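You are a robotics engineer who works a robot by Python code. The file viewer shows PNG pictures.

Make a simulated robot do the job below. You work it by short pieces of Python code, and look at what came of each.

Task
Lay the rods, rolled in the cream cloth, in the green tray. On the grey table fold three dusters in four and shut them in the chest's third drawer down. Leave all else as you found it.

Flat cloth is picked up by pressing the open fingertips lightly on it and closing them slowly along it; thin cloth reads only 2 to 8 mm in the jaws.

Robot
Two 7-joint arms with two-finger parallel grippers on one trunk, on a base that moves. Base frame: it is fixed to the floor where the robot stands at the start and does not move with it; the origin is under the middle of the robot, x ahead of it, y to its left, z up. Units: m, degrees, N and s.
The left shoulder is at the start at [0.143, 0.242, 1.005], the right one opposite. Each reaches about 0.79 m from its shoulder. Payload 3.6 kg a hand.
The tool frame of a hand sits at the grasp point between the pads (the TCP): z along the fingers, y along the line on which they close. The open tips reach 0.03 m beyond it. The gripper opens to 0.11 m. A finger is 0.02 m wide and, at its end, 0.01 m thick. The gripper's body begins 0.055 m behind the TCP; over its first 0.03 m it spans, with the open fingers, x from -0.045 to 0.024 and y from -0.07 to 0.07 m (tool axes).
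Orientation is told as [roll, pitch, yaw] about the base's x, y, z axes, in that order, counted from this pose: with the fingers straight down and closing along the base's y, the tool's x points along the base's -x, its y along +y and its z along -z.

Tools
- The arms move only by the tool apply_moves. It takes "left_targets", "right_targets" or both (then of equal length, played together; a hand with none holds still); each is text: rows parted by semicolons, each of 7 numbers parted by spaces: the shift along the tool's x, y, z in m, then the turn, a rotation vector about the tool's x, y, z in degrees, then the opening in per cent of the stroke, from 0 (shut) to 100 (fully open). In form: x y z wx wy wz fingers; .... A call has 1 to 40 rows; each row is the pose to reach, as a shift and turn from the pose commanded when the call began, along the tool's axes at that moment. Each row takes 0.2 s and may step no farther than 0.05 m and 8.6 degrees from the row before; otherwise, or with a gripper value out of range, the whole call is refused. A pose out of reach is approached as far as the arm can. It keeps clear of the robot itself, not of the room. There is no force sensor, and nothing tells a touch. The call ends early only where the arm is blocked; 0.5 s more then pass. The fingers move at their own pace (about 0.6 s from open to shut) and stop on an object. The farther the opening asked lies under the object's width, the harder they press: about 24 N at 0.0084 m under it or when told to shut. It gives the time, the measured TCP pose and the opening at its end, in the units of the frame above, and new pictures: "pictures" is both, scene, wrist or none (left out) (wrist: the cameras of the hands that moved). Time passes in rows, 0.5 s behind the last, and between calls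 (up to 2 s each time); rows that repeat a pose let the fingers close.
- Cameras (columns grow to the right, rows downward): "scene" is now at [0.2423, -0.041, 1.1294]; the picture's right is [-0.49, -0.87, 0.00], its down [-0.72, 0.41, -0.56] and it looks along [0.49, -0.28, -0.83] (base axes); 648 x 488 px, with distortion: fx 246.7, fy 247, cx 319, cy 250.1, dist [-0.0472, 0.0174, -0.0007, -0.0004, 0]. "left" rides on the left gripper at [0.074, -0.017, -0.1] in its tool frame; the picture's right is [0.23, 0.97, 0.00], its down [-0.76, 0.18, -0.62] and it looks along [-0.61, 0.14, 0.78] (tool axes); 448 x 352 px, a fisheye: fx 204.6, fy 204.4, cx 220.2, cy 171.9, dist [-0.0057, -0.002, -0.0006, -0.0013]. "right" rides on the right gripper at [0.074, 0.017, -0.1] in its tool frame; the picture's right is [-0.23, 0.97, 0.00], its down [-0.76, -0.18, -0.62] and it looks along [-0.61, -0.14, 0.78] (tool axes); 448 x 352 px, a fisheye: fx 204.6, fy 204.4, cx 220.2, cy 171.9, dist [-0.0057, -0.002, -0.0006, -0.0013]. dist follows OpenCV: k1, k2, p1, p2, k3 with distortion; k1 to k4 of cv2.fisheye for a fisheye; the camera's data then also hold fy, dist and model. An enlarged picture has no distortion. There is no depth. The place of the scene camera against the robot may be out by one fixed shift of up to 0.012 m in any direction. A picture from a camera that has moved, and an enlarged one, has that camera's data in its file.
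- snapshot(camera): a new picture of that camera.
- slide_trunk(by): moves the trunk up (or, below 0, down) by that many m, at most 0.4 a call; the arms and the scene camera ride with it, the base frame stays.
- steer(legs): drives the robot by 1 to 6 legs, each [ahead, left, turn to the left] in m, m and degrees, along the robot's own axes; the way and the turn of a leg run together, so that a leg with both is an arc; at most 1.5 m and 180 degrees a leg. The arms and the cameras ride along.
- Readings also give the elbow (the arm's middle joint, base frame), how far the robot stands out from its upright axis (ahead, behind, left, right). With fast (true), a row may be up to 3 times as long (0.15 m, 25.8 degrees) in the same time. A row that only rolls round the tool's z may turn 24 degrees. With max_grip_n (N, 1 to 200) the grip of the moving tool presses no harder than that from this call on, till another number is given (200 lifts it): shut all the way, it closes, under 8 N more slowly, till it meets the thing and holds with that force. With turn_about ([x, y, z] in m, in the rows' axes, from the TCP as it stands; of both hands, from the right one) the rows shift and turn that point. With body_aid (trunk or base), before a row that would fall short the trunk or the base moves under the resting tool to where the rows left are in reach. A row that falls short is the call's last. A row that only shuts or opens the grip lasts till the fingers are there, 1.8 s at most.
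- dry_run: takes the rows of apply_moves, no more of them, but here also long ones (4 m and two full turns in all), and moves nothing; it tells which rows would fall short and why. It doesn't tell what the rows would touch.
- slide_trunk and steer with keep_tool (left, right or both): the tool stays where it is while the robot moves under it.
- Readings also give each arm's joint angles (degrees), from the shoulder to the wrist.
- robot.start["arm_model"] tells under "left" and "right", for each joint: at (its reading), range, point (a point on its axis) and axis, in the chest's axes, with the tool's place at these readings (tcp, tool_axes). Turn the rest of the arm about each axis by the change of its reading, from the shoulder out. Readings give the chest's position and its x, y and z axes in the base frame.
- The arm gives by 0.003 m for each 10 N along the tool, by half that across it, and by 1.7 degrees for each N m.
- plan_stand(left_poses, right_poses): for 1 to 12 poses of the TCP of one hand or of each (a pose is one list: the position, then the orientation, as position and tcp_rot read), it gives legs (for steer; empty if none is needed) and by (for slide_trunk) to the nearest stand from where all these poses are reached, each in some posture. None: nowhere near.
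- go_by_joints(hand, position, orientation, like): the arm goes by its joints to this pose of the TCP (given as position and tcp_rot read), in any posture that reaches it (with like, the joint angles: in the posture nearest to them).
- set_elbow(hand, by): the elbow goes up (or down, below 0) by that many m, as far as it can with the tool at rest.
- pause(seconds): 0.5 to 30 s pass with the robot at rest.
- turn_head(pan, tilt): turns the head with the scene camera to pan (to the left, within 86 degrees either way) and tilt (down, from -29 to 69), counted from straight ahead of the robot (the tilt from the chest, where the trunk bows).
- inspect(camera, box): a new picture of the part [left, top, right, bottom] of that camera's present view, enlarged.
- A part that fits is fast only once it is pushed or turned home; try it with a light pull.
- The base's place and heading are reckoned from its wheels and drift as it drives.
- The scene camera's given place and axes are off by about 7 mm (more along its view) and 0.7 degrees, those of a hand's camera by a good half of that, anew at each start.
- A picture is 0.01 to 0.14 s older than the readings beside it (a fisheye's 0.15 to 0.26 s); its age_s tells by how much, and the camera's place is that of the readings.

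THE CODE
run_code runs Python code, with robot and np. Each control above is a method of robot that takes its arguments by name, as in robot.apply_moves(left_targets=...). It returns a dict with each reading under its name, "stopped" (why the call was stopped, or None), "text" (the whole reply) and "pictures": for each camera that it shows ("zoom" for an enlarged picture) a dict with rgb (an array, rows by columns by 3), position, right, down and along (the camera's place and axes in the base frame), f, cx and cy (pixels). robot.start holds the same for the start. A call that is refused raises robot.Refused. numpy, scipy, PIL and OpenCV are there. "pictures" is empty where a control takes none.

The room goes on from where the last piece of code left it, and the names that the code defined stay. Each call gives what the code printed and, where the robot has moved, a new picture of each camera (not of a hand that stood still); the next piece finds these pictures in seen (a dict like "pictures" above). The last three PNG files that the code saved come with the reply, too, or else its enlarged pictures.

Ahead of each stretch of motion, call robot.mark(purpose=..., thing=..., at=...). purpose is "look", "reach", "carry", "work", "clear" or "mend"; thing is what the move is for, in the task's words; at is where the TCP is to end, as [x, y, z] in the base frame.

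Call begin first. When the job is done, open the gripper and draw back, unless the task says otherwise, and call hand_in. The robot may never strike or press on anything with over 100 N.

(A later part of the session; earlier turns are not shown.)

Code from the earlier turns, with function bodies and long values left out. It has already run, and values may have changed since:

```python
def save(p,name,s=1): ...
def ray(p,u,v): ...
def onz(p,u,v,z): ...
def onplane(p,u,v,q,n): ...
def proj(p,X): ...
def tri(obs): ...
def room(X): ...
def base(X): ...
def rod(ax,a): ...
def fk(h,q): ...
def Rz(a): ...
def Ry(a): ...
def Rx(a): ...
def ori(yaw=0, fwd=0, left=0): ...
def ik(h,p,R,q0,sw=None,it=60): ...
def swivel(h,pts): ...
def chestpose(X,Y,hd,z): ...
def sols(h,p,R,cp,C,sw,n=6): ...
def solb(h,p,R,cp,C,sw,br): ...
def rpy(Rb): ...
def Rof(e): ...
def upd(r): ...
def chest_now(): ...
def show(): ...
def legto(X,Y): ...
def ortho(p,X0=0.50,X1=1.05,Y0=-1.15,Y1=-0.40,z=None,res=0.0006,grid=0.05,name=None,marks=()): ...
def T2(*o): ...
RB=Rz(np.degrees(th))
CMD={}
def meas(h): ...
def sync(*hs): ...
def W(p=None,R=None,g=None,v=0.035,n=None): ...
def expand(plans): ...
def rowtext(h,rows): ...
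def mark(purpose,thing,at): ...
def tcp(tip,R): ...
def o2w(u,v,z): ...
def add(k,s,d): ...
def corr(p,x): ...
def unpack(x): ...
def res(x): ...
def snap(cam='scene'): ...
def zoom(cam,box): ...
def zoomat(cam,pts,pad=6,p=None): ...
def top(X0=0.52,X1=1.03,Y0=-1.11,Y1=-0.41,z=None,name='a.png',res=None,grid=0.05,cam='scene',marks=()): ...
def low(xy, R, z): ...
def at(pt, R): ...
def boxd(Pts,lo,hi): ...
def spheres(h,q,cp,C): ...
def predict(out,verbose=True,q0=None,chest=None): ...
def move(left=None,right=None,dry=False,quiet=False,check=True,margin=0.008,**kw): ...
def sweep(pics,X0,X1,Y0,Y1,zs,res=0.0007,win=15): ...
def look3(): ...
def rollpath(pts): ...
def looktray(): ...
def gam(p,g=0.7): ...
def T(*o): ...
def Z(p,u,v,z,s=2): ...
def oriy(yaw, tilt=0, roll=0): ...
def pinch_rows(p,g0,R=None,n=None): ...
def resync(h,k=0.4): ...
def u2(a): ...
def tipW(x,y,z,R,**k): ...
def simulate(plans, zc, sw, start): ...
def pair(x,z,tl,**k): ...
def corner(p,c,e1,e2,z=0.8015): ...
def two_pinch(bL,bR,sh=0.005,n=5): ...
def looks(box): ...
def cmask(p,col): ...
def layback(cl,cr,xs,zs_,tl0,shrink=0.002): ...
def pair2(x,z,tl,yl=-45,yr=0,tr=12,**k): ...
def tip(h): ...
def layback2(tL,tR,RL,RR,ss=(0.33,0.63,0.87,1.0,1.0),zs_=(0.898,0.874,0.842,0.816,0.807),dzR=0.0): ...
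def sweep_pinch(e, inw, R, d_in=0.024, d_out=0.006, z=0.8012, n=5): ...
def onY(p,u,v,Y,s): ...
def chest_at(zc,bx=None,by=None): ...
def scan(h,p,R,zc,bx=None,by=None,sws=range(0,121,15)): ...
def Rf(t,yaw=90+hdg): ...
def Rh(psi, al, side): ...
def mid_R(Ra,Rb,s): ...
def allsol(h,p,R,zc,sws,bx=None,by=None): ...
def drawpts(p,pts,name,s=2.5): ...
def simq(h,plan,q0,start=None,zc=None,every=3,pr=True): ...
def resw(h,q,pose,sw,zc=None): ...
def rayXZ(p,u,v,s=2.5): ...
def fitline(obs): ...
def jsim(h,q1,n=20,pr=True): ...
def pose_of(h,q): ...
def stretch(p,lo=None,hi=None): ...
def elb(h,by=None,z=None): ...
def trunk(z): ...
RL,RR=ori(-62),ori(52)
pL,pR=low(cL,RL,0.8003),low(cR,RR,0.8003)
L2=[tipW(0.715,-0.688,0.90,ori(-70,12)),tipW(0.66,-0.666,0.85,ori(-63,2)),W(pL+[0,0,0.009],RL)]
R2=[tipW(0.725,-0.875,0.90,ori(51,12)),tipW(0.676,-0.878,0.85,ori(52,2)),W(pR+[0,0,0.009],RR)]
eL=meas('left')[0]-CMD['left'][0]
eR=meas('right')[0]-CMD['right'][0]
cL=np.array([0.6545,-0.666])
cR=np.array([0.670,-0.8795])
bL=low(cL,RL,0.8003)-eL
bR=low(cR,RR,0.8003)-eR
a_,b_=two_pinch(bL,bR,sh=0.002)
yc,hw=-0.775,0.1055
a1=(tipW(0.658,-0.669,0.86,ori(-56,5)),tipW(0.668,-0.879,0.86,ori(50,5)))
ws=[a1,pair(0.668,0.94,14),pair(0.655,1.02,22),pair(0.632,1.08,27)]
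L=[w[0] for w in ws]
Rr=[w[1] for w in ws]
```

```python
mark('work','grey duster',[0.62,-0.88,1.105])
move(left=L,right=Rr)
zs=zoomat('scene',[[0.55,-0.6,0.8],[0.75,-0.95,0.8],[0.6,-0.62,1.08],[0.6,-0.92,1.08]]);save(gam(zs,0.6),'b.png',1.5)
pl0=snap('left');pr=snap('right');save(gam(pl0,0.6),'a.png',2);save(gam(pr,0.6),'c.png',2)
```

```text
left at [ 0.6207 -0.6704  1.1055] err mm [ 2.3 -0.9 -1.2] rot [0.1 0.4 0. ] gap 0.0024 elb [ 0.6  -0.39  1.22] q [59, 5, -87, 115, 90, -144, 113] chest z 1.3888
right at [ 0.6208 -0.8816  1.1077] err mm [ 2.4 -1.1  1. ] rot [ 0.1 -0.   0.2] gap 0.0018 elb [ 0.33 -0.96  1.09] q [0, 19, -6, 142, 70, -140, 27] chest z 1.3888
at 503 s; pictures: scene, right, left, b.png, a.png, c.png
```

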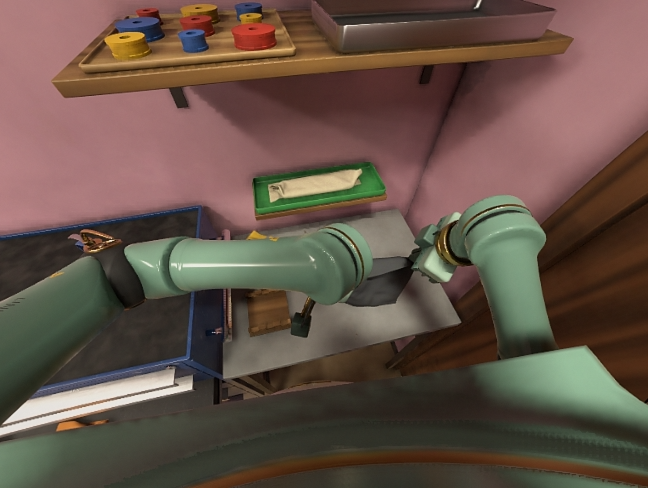

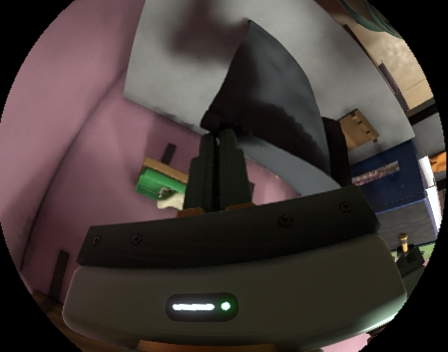

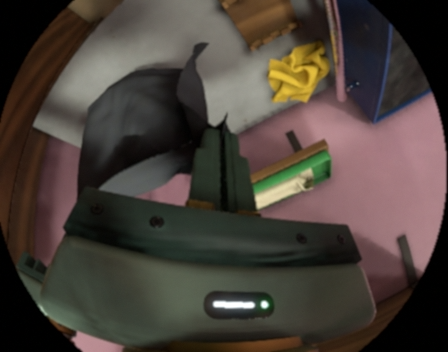

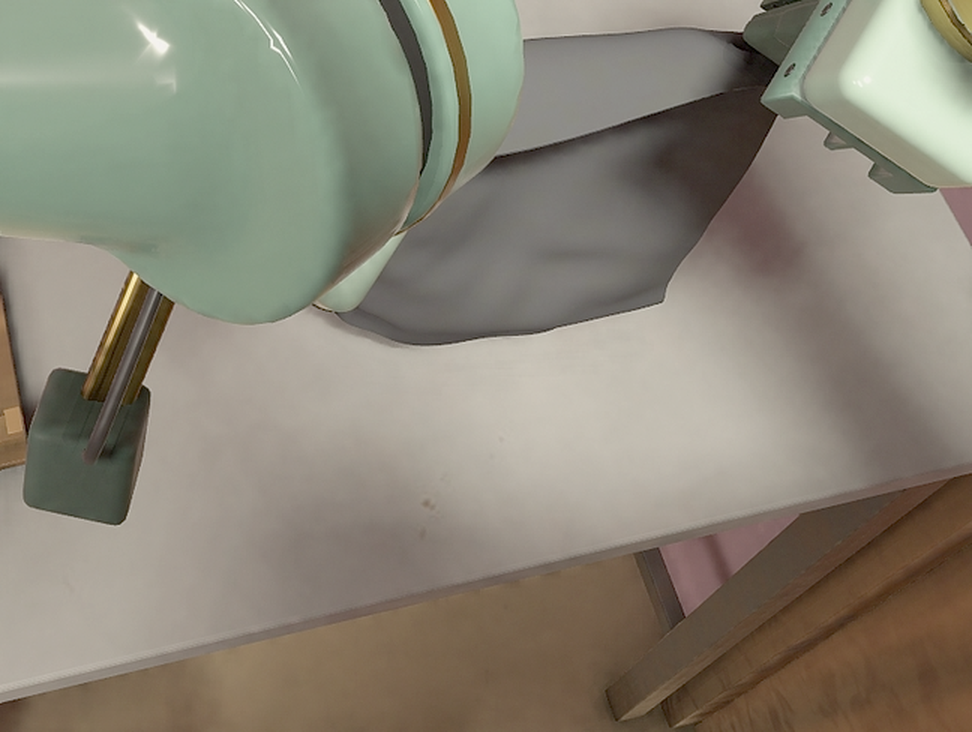

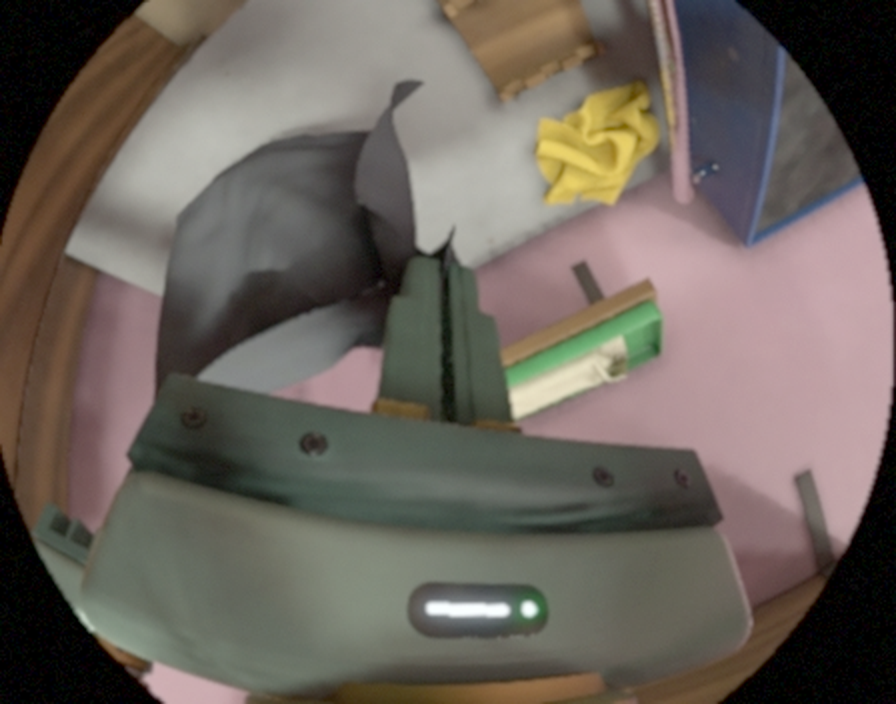

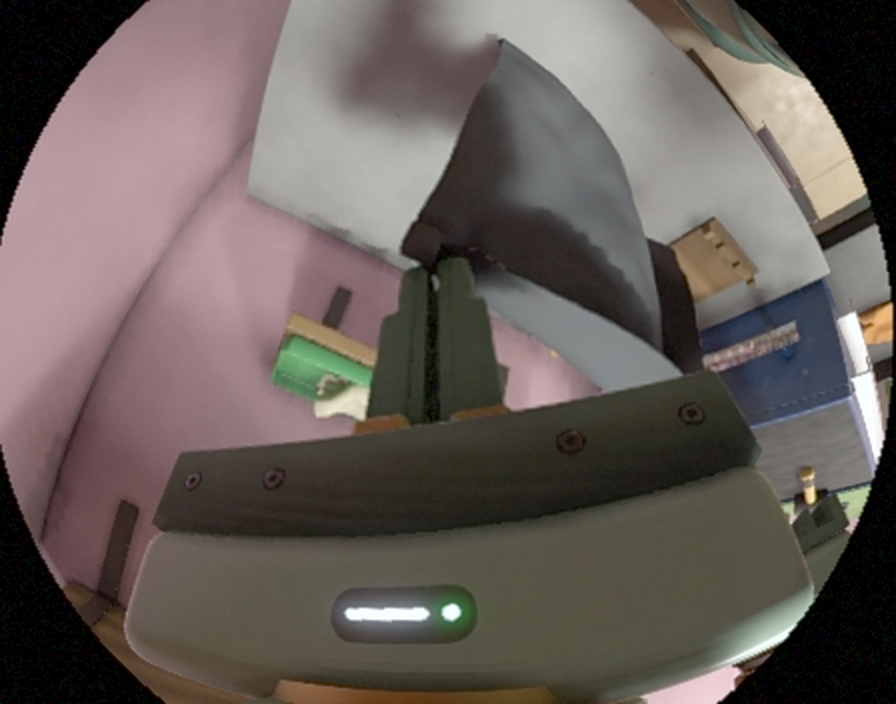

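```python
ws=[pair(0.655,1.05,25),pair(0.71,1.025,22),pair(0.765,0.975,22),pair(0.80,0.925,22)]
move(left=[w[0] for w in ws],right=[w[1] for w in ws])
p2=top(0.56,0.92,-1.0,-0.58,name='b.png');ortho(dict(p2,rgb=stretch(p2,15,170)),0.56,0.92,-1.0,-0.58,0.802,0.0004,0.05,'b.png')
pl0=snap('left');pr=snap('right');save(gam(pl0,0.6),'a.png',2);save(gam(pr,0.6),'c.png',2)
```

```text
left at [ 0.7923 -0.6712  0.9496] err mm [ 3.6 -1.7 -3.2] rot [-0.2  0.   0.3] gap 0.0024 elb [ 0.58 -0.43  1.2 ] q [53, -1, -81, 60, 55, -84, 51] chest z 1.3888
right at [ 0.7906 -0.88    0.9511] err mm [ 1.8  0.5 -1.7] rot [ 0.1 -0.1  0.1] gap 0.0018 elb [ 0.44 -0.95  1.12] q [22, 16, -21, 84, 44, -91, -3] chest z 1.3888
b.png X=0.920-v*0.000379 Y=-0.580-u*0.000379
at 508 s; pictures: scene, right, left, b.png, a.png, c.png
```

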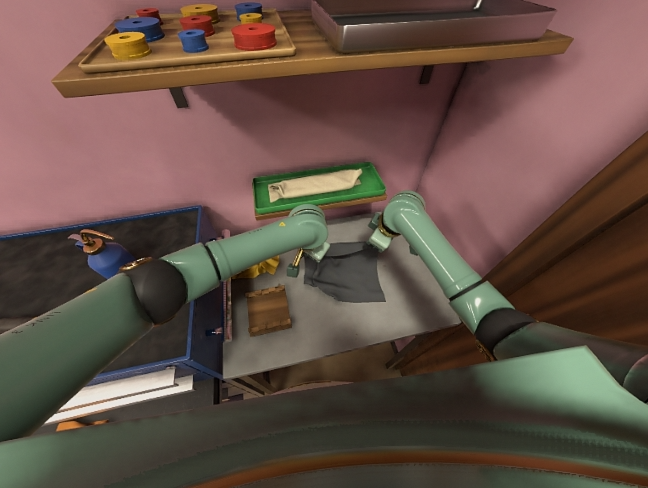

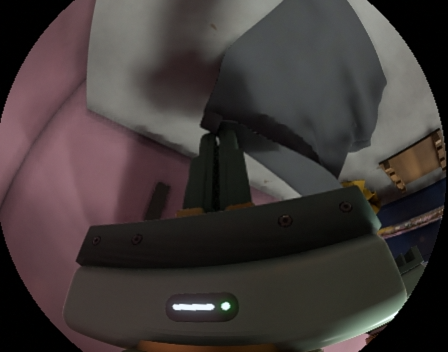

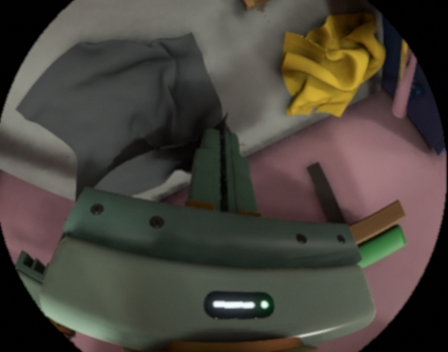

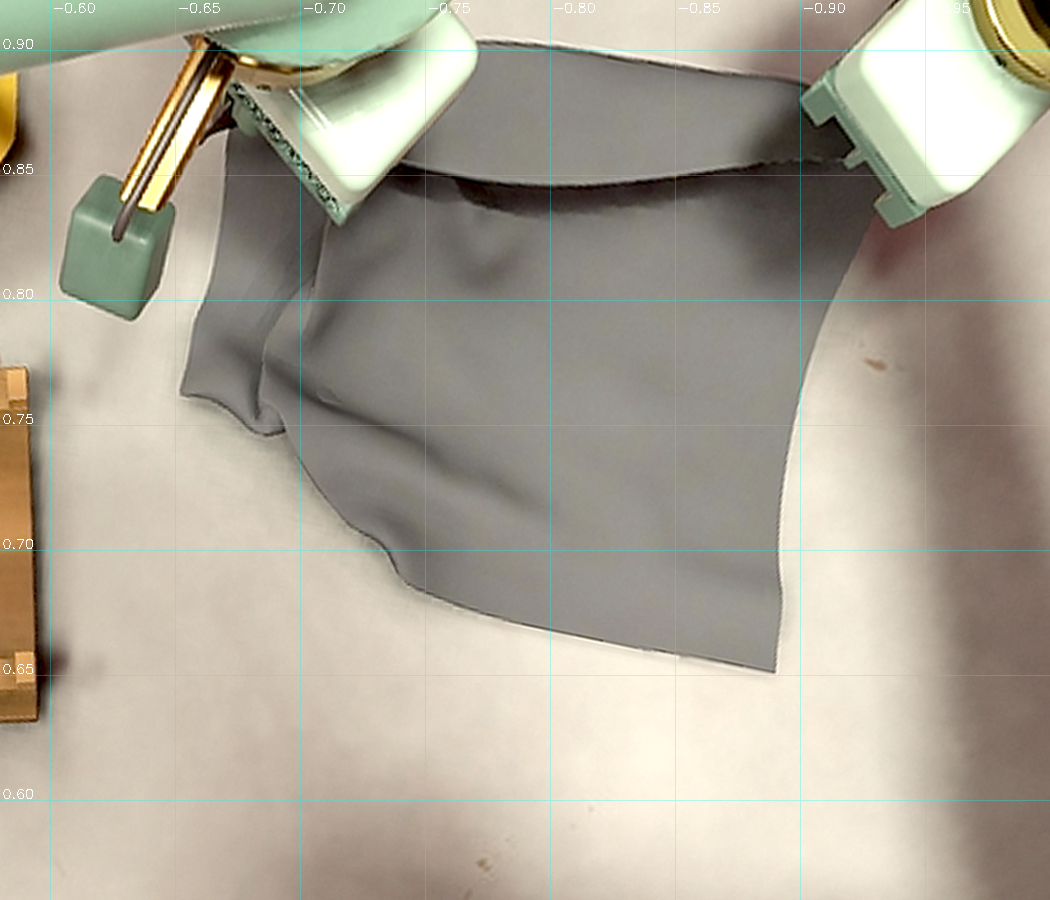

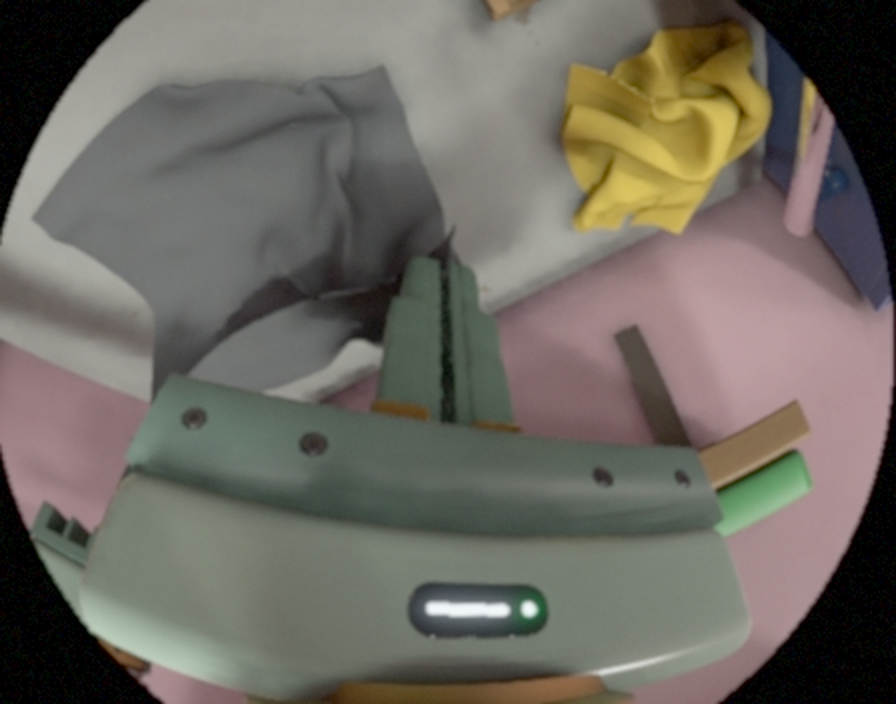

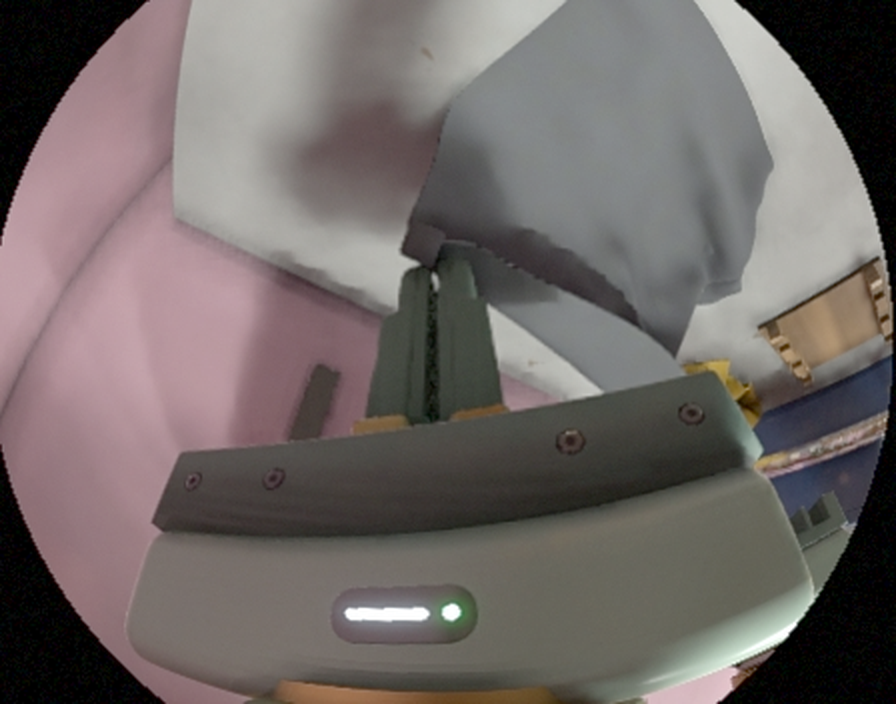

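```python
print({k:(v if k!='rgb' else None) for k,v in pl0.items()})
# rebuild the left camera at the hang pose
pn,Rn=meas('left');ph=np.array([0.6207,-0.6704,1.1055]);Rh_=ori(-45,27)
Rd=RB@Rh_@Rn.T@RB.T
fake=dict(pl0);fake['position']=base(ph)+Rd@(np.array(pl0['position'])-base(pn))
for k in('right','down','along'): fake[k]=Rd@np.array(pl0[k])
t0=ph+0.03*Rh_[:,2]
for nm,(u,v) in dict(tip=(422,85),knee=(397,88),e1=(392,115),e2=(410,160),b1=(365,132),b2=(290,140),A=(180,215)).items():
    print(nm,[(Z(fake,u,v,z_).round(3).tolist(),round(float(np.linalg.norm(Z(fake,u,v,z_)-t0)),3)) for z_ in(0.80,0.83,0.86,0.9)])
print([ (j['range']) for j in robot.start['arm_model']['left']['joints']] if 'joints' in robot.start['arm_model']['left'] else robot.start['arm_model']['left'].keys())
```

```text
{'position': array([ 0.5074, -0.7891,  1.0188]), 'right': array([0.6922, 0.692 , 0.2055]), 'down': array([ 0.2508, -0.4976,  0.8303]), 'along': array([ 0.6768, -0.5231, -0.518 ]), 'f': 204.6, 'cx': 220.2, 'cy': 171.9, 'fy': 204.4, 'dist': array([-0.0057, -0.002 , -0.0006, -0.0013]), 'model': 'fisheye', 'age_s': 0.191, 'rgb': None}
tip [([0.713, -0.652, 0.8], 0.29), ([0.697, -0.65, 0.83], 0.257), ([0.681, -0.649, 0.86], 0.225), ([0.659, -0.646, 0.9], 0.182)]
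knee [([0.701, -0.673, 0.8], 0.287), ([0.686, -0.67, 0.83], 0.254), ([0.671, -0.666, 0.86], 0.222), ([0.651, -0.661, 0.9], 0.18)]
e1 [([0.724, -0.694, 0.8], 0.294), ([0.707, -0.689, 0.83], 0.26), ([0.69, -0.684, 0.86], 0.226), ([0.667, -0.677, 0.9], 0.182)]
e2 [([0.785, -0.711, 0.8], 0.319), ([0.763, -0.705, 0.83], 0.282), ([0.741, -0.698, 0.86], 0.245), ([0.712, -0.689, 0.9], 0.196)]
b1 [([0.722, -0.726, 0.8], 0.298), ([0.706, -0.718, 0.83], 0.263), ([0.689, -0.711, 0.86], 0.229), ([0.666, -0.7, 0.9], 0.184)]
b2 [([0.676, -0.786, 0.8], 0.305), ([0.663, -0.774, 0.83], 0.271), ([0.65, -0.761, 0.86], 0.237), ([0.633, -0.744, 0.9], 0.193)]
A [([0.648, -0.94, 0.8], 0.388), ([0.637, -0.915, 0.83], 0.349), ([0.626, -0.889, 0.86], 0.31), ([0.612, -0.856, 0.9], 0.258)]
dict_keys(['at', 'range', 'point', 'axis', 'slides', 'tcp', 'tool_axes'])
at 508 s; pictures: none, as the robot has not moved
```

```python
print(robot.start['arm_model']['left']['range'],robot.start['arm_model']['right']['range'])
def pair2(x,z,tl,yl=-45,yr=45,dzl=0,dxl=0,**k):
    return tipW(x+dxl,yc+hw,z+dzl,ori(yl,tl),**k),tipW(x,yc-hw,z,ori(yr,tl),**k)
ws=[pair2(0.765,1.0,22),pair2(0.69,1.065,22,-38),pair2(0.622,1.08,23,-28)]
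L=[w[0] for w in ws];Rr=[w[1] for w in ws]
move(left=L,right=Rr,dry=True)
```

```text
[[-66.0, 170.0], [-23.0, 147.0], [-147.0, 147.0], [2.0, 144.0], [-164.0, 164.0], [-164.0, 164.0], [-172.0, 172.0]] [[-66.0, 170.0], [-23.0, 147.0], [-147.0, 147.0], [2.0, 144.0], [-164.0, 164.0], [-164.0, 164.0], [-172.0, 172.0]]
 pred left 9 rows bad [] elbow [ 0.59 -0.41  1.2 ] [ 0.6  -0.39  1.22] q [54, 2, -84, 70, 58, -147, 57] [57, 6, -76, 116, 95, -93, 132]
 pred right 9 rows bad [] elbow [ 0.33 -0.95  1.09] [ 0.43 -0.94  1.11] q [1, 16, -19, 92, 47, -154, 1] [20, 18, -6, 142, 82, -99, 37]
  every row is in reach
at 508 s; pictures: scene
```

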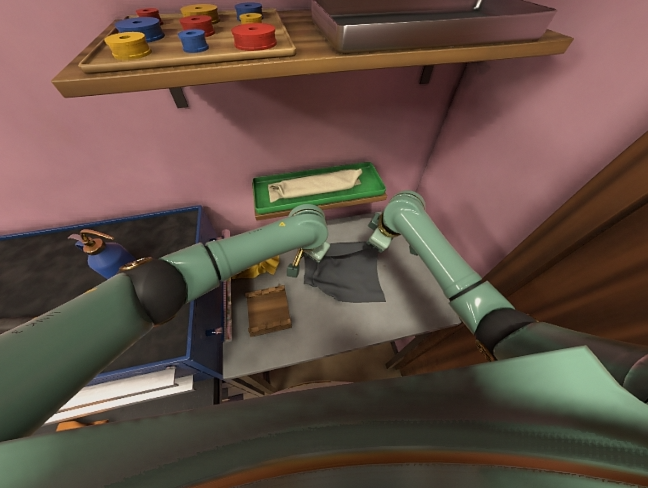

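```python
mark('mend','grey duster',[0.61,-0.88,1.105])
move(left=L,right=Rr)
zs=zoomat('scene',[[0.55,-0.6,0.8],[0.75,-0.95,0.8],[0.6,-0.62,1.08],[0.6,-0.92,1.08]]);save(gam(zs,0.6),'b.png',1.2)
zl=zoom('left',[70,10,270,210]);zr=zoom('right',[190,5,400,215]);save(stretch(zl,5,130),'a.png',2);save(stretch(zr,5,130),'c.png',2)
```

```text
left at [ 0.6113 -0.6718  1.1041] err mm [ 1.  -2.3 -3.5] rot [ 0.1  0.  -0.1] gap 0.0024 elb [ 0.61 -0.4   1.23] q [61, 5, -87, 115, 94, -142, 130] chest z 1.3886
right at [ 0.6117 -0.8797  1.1043] err mm [ 1.4  0.8 -3.3] rot [0.1 0.3 0.1] gap 0.0018 elb [ 0.33 -0.99  1.1 ] q [2, 25, -10, 142, 81, -147, 39] chest z 1.3886
at 512 s; pictures: scene, right, left, b.png, a.png, c.png
```

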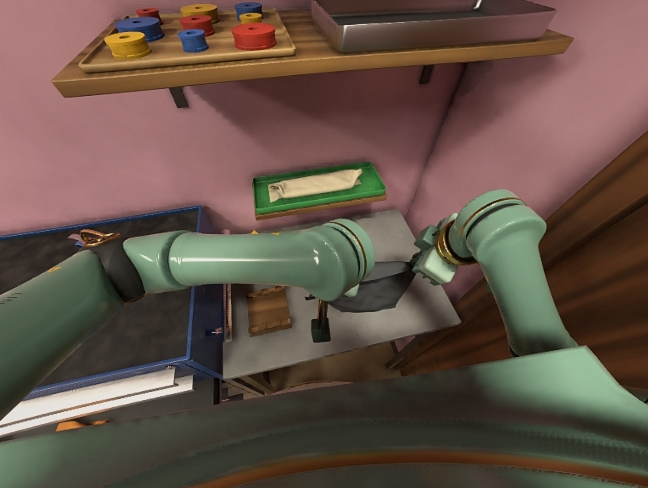

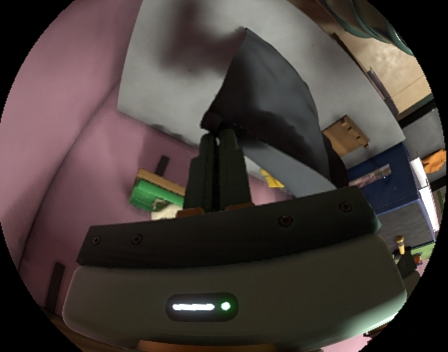

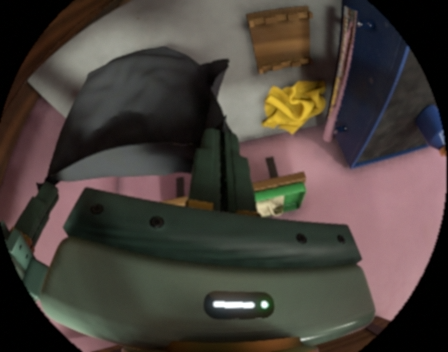

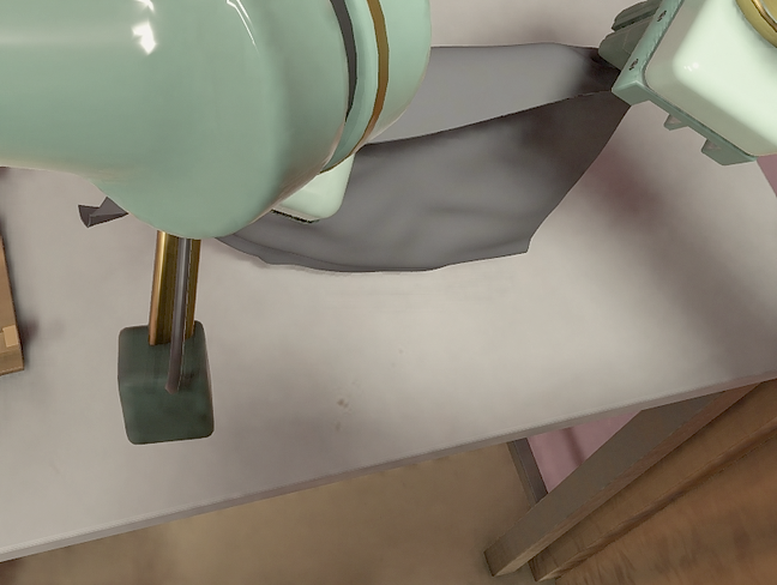

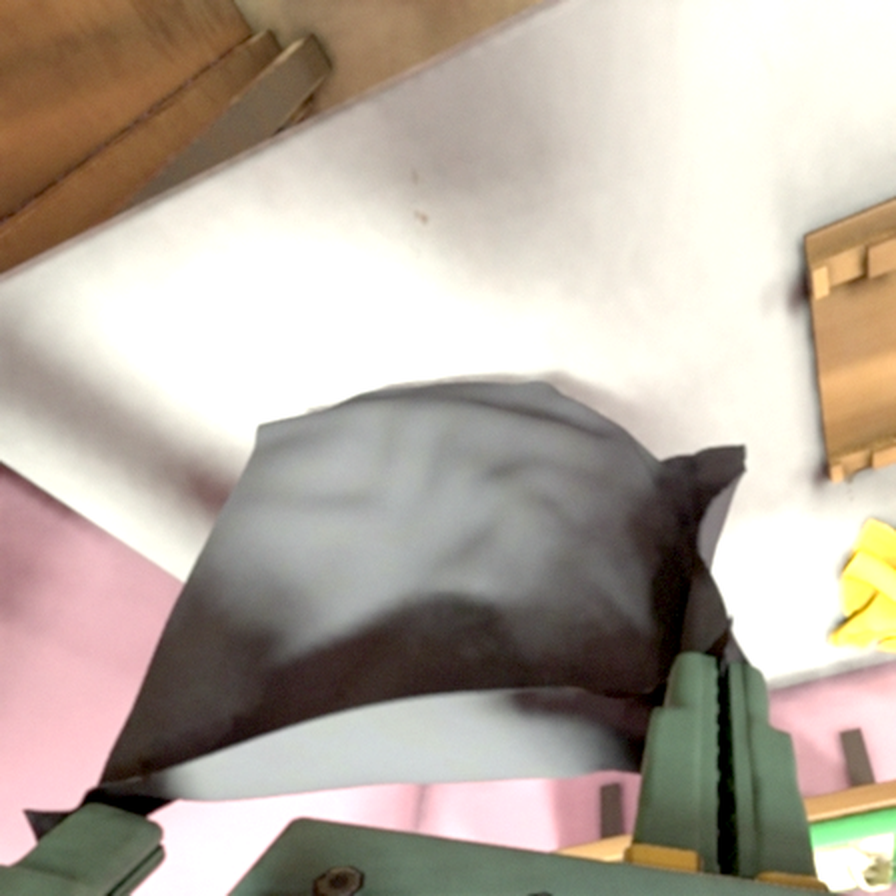

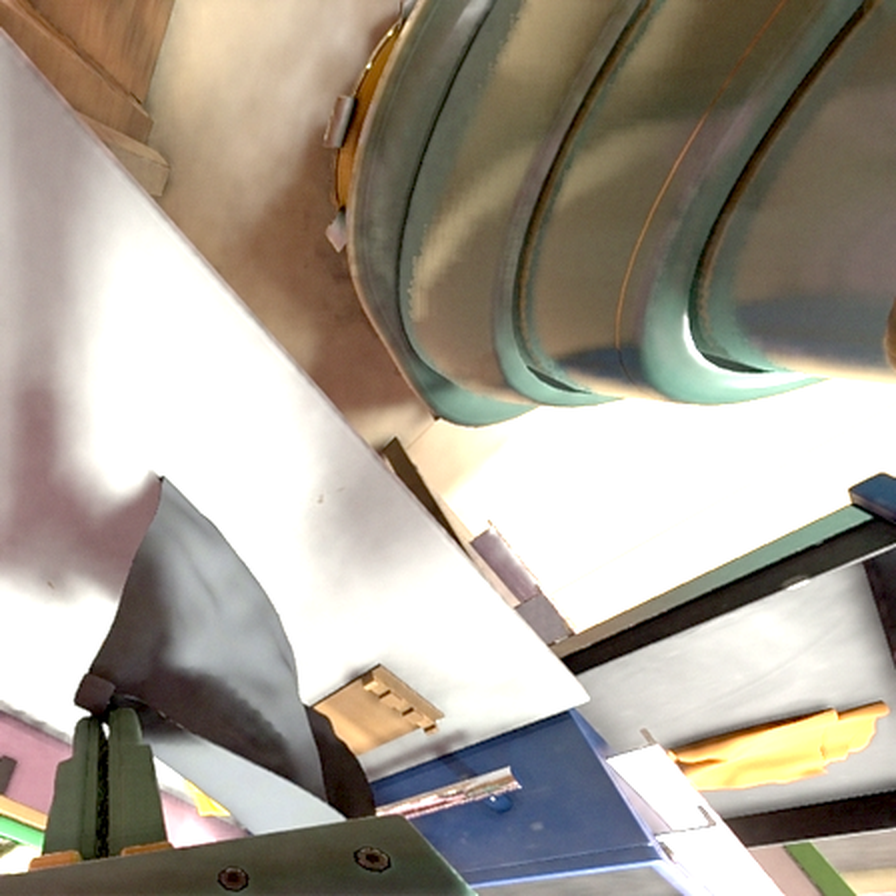

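```python
z2=zoomat('scene',[[0.62,-0.62,0.83],[0.72,-0.62,0.83],[0.72,-0.72,0.83],[0.62,-0.72,0.83]],1);save(stretch(z2,5,130),'b.png',1.2)
print('D a',T((zs,78,206,1.2),(zl,745,447,2)),'D b',T((zs,88,226,1.2),(zl,745,447,2)))
print('D a2',T((zs,78,206,1.2),(zl,744,470,2)))
print('A',T((zs,528,251,1.2),(zl,259,426,2),(zr,162,477,2)))
print('mid',T((zs,265,264,1.2),(zl,548,383,2)))
z3=zoom('left',[190,45,245,115]);save(stretch(z3,5,100),'a.png',1.6)
```

```text
D a (array([ 0.7198, -0.6445,  0.8215]), [0.0013, 0.0013]) D b (array([ 0.6665, -0.6457,  0.9076]), [0.0013, 0.0013])
D a2 (array([ 0.6848, -0.6455,  0.8965]), [0.0042, 0.0042])
A (array([ 0.618 , -0.8932,  0.851 ]), [0.0055, 0.0053, 0.0003])
mid (array([ 0.6644, -0.7531,  0.7962]), [0.0039, 0.0039])
at 512 s; pictures: b.png, a.png
```

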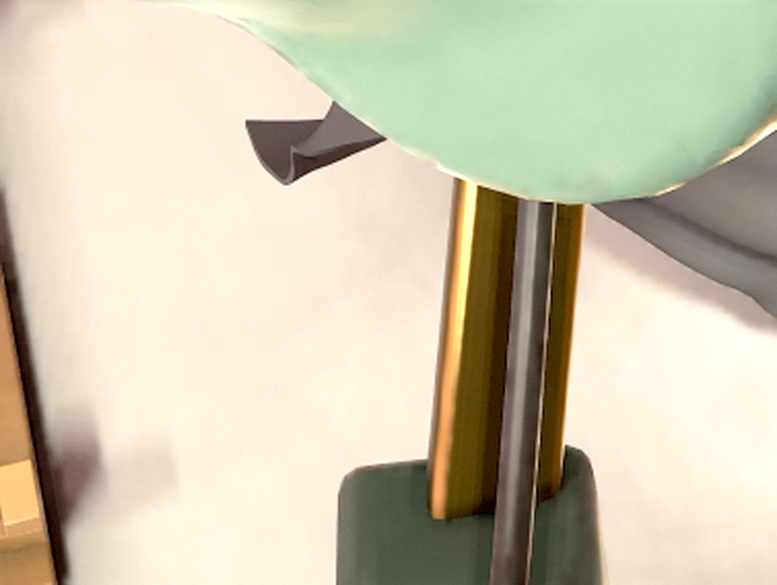

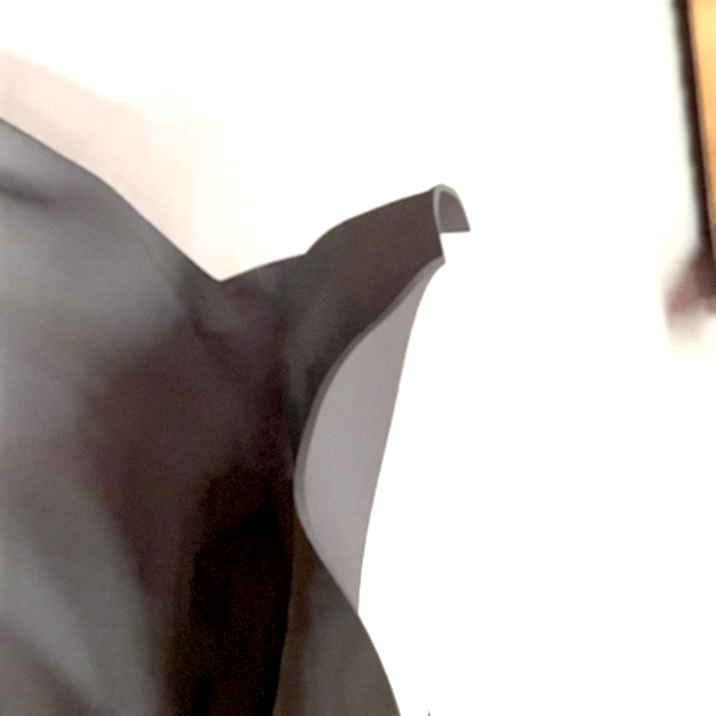

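```python
ws=[pair2(0.63,1.05,22,-28),pair2(0.70,1.04,21,-30),pair2(0.765,1.02,20,-34,dzl=-0.008),pair2(0.79,0.99,22,-38,dzl=-0.008)]
move(left=[w[0] for w in ws],right=[w[1] for w in ws])
p2=top(0.56,0.92,-1.0,-0.58,name='b.png');ortho(dict(p2,rgb=stretch(p2,15,170)),0.56,0.92,-1.0,-0.58,0.802,0.0004,0.05,'b.png')
zl=zoom('left',[40,0,270,210]);save(stretch(zl,5,150),'a.png',2)
```

```text
left at [ 0.7781 -0.6695  1.0092] err mm [-0.7 -0.  -0.6] rot [-0.   0.1  0.3] gap 0.0024 elb [ 0.6  -0.4   1.21] q [56, 3, -79, 75, 63, -98, 67] chest z 1.3886
right at [ 0.7809 -0.8799  1.0166] err mm [ 2.2  0.6 -1.2] rot [-0.2  0.1  0. ] gap 0.0018 elb [ 0.44 -0.96  1.12] q [24, 19, -20, 96, 53, -108, 7] chest z 1.3886
b.png X=0.920-v*0.000379 Y=-0.580-u*0.000379
at 515 s; pictures: scene, right, left, b.png, a.png
```

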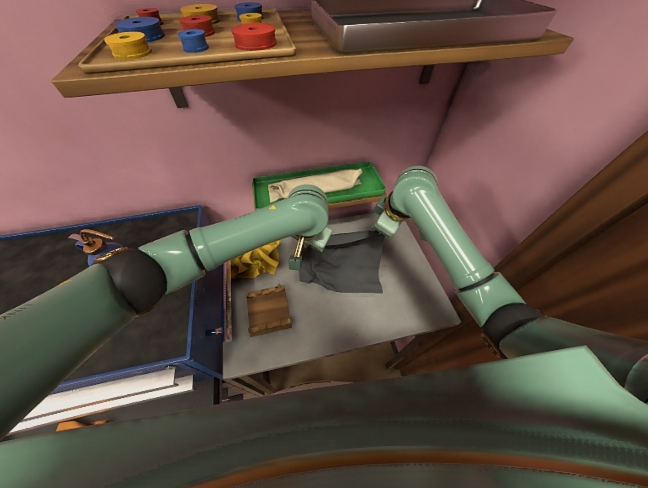

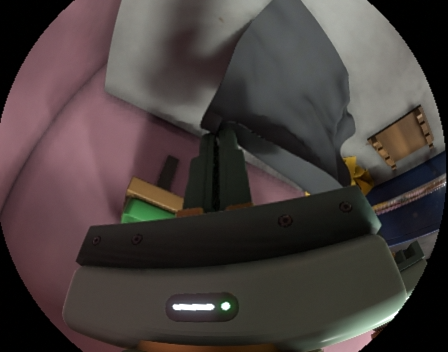

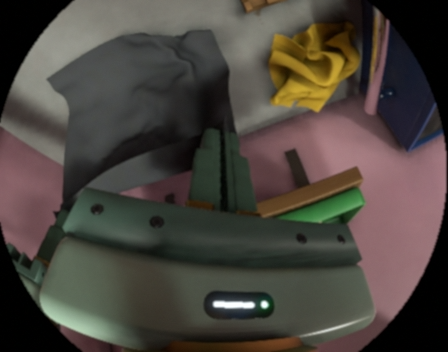

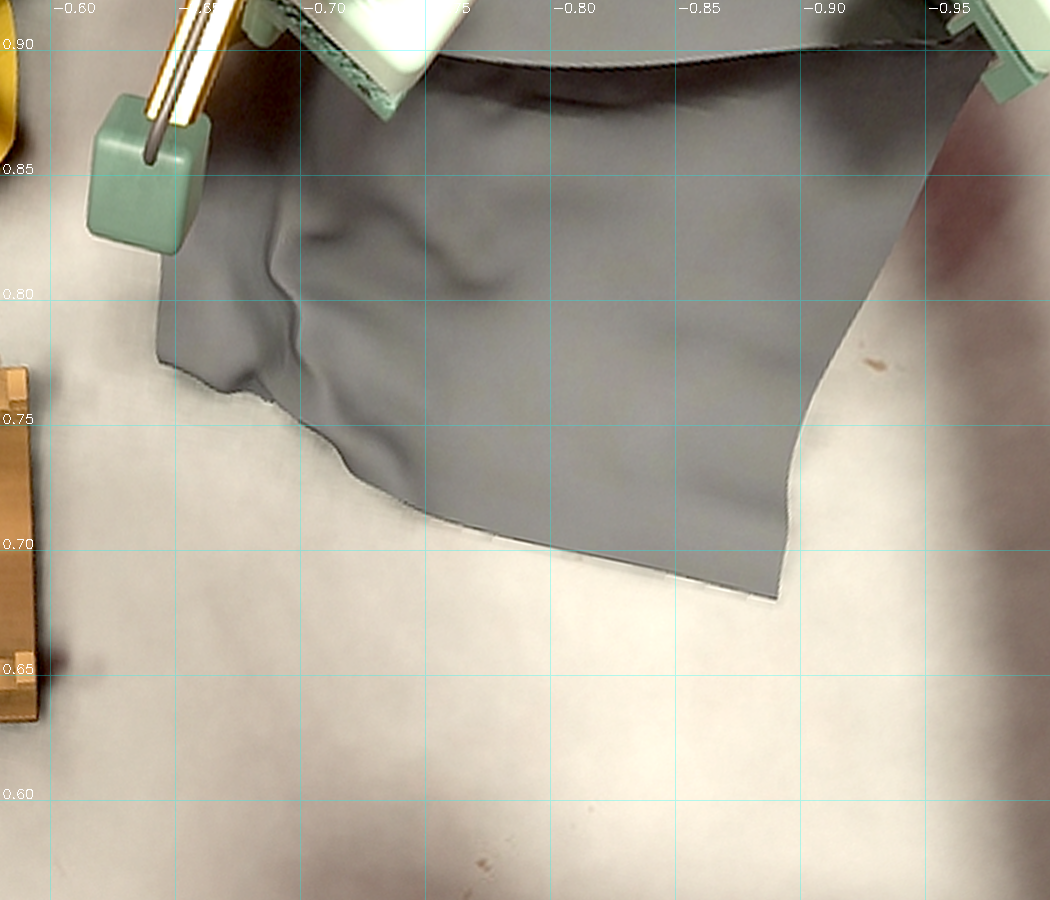

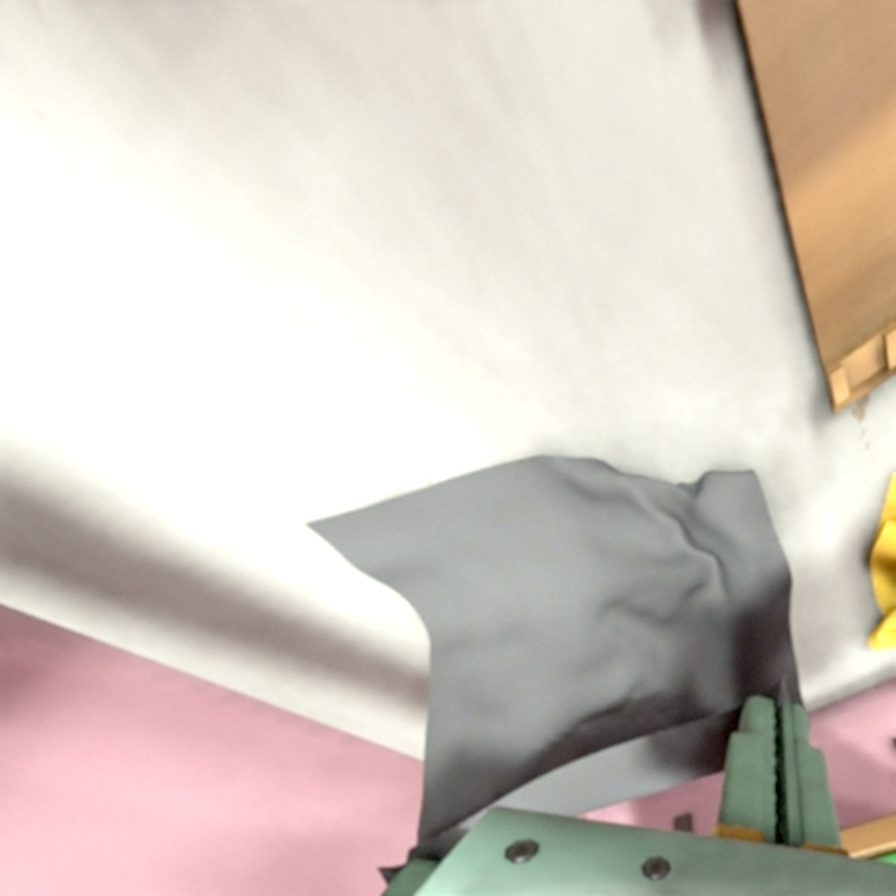

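```python
z3=zoom('left',[160,15,240,95]);save(stretch(z3,20,130),'a.png',2)
z2=zoomat('scene',[[0.73,-0.63,0.80],[0.84,-0.63,0.80],[0.84,-0.75,0.80],[0.73,-0.75,0.80]],1);save(stretch(z2,20,110),'b.png',1.6)
z4=zoom('right',[290,70,370,170]);save(stretch(z4,10,120),'c.png',2)
```

```text
at 515 s; pictures: a.png, b.png, c.png
```

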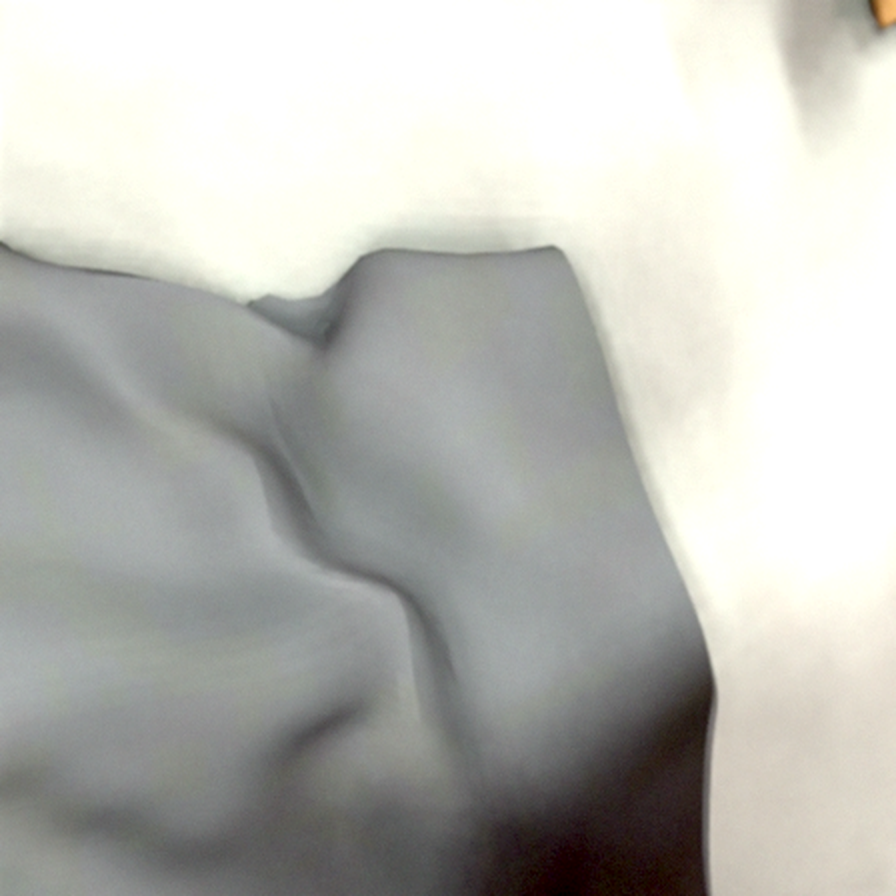

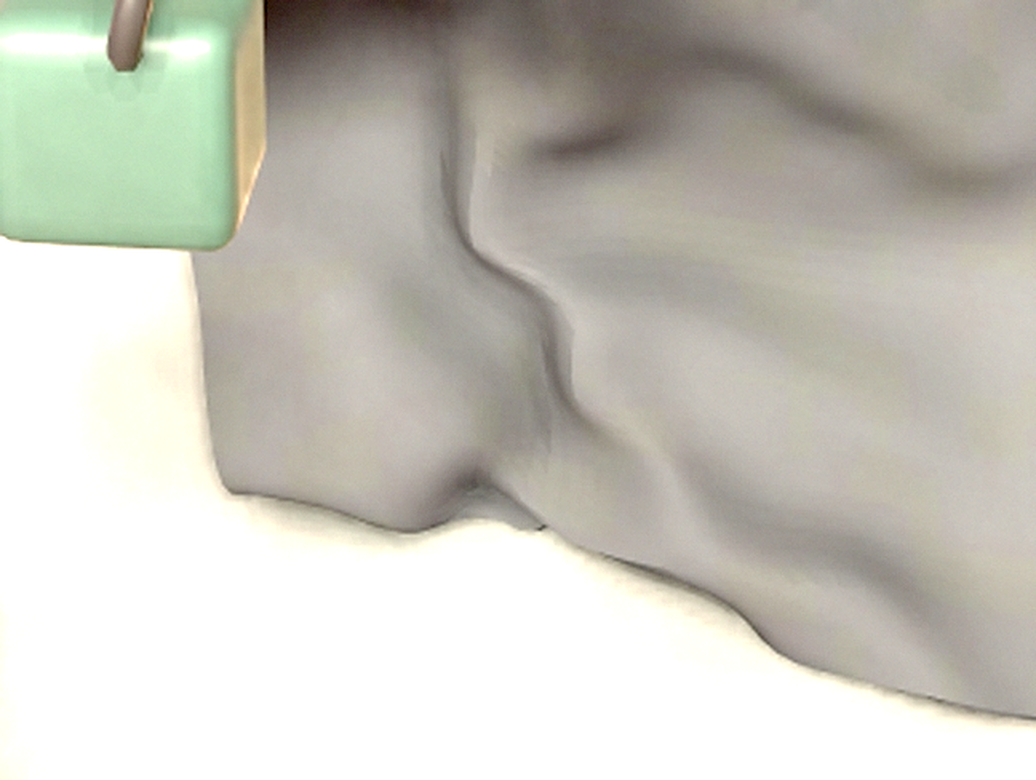

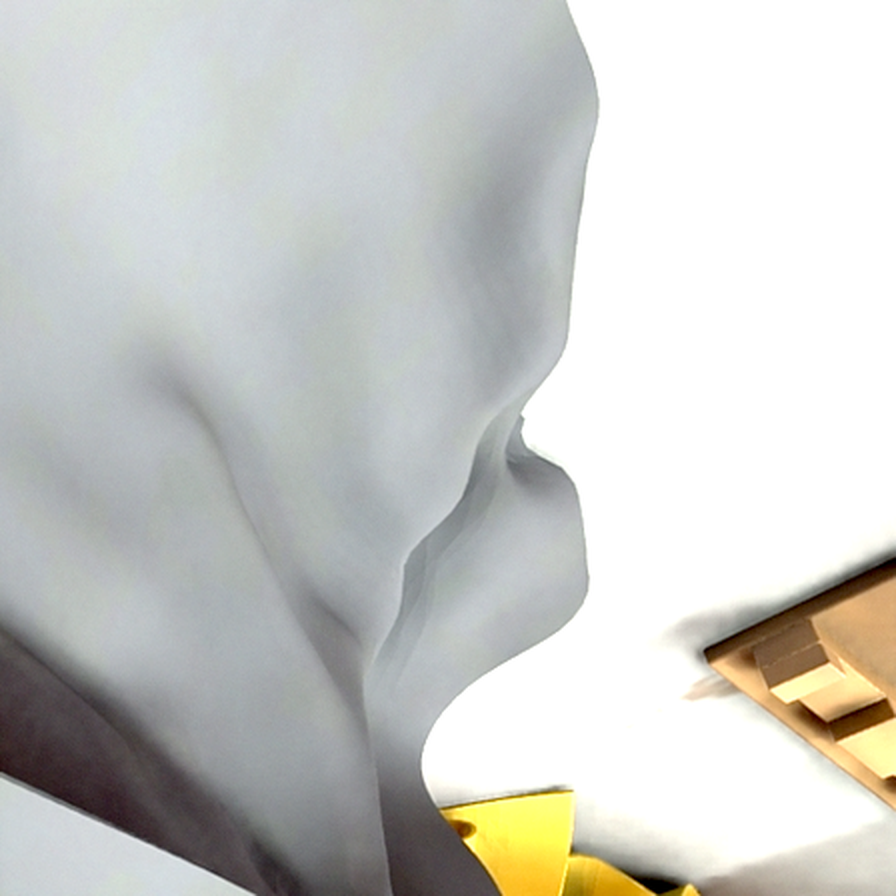

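```python
ws=[pair2(0.79,1.06,24,-42),pair2(0.775,1.092,26,-45),pair2(0.735,1.055,24),pair2(0.675,1.025,20),pair2(0.615,0.985,14),pair2(0.582,0.935,8)]
L=[w[0] for w in ws];Rr=[w[1] for w in ws]
move(left=L,right=Rr,dry=True)
```

```text
pred left 13 rows bad [] elbow [ 0.55 -0.4   1.16] [ 0.62 -0.38  1.25] q [44, 4, -88, 78, 66, -123, 68] [64, 7, -76, 104, 78, -103, 92]
 pred right 13 rows bad [] elbow [ 0.28 -0.98  1.1 ] [ 0.45 -0.95  1.13] q [-8, 18, -18, 100, 56, -132, 9] [26, 24, -13, 128, 68, -113, 23]
  every row is in reach
at 515 s; pictures: scene
```

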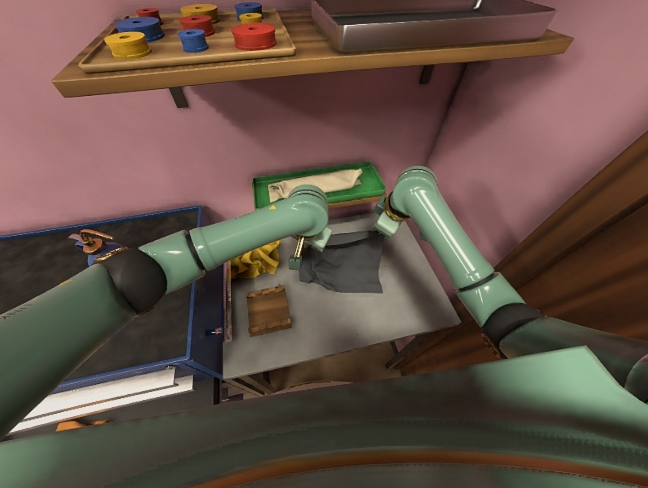

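```python
ws=[pair2(0.795,1.06,24,-42),pair2(0.79,1.105,27,-45),pair2(0.765,1.065,25),pair2(0.70,1.035,21),pair2(0.625,0.995,15),pair2(0.582,0.935,8)]
L=[w[0] for w in ws];Rr=[w[1] for w in ws]
mark('mend','grey duster',[0.578,-0.88,0.965])
move(left=L,right=Rr)
p2=top(0.54,0.90,-1.0,-0.58,name='b.png');ortho(dict(p2,rgb=stretch(p2,15,170)),0.54,0.90,-1.0,-0.58,0.802,0.0004,0.05,'b.png')
save(gam(snap('left'),0.6),'a.png',2);save(gam(snap('right'),0.6),'c.png',2)
```

```text
left at [ 0.5775 -0.67    0.9606] err mm [-0.3 -0.5 -4.1] rot [ 0.1 -0.1  0.2] gap 0.0023 elb [ 0.55 -0.38  1.16] q [44, 7, -88, 99, 72, -115, 87] chest z 1.3883
right at [ 0.5789 -0.8824  0.9627] err mm [ 1.1 -1.9 -2. ] rot [-0.2  0.2  0. ] gap 0.0018 elb [ 0.29 -0.97  1.1 ] q [-8, 23, -14, 122, 60, -123, 17] chest z 1.3883
b.png X=0.900-v*0.000379 Y=-0.580-u*0.000379
at 519 s; pictures: scene, right, left, b.png, a.png, c.png
```

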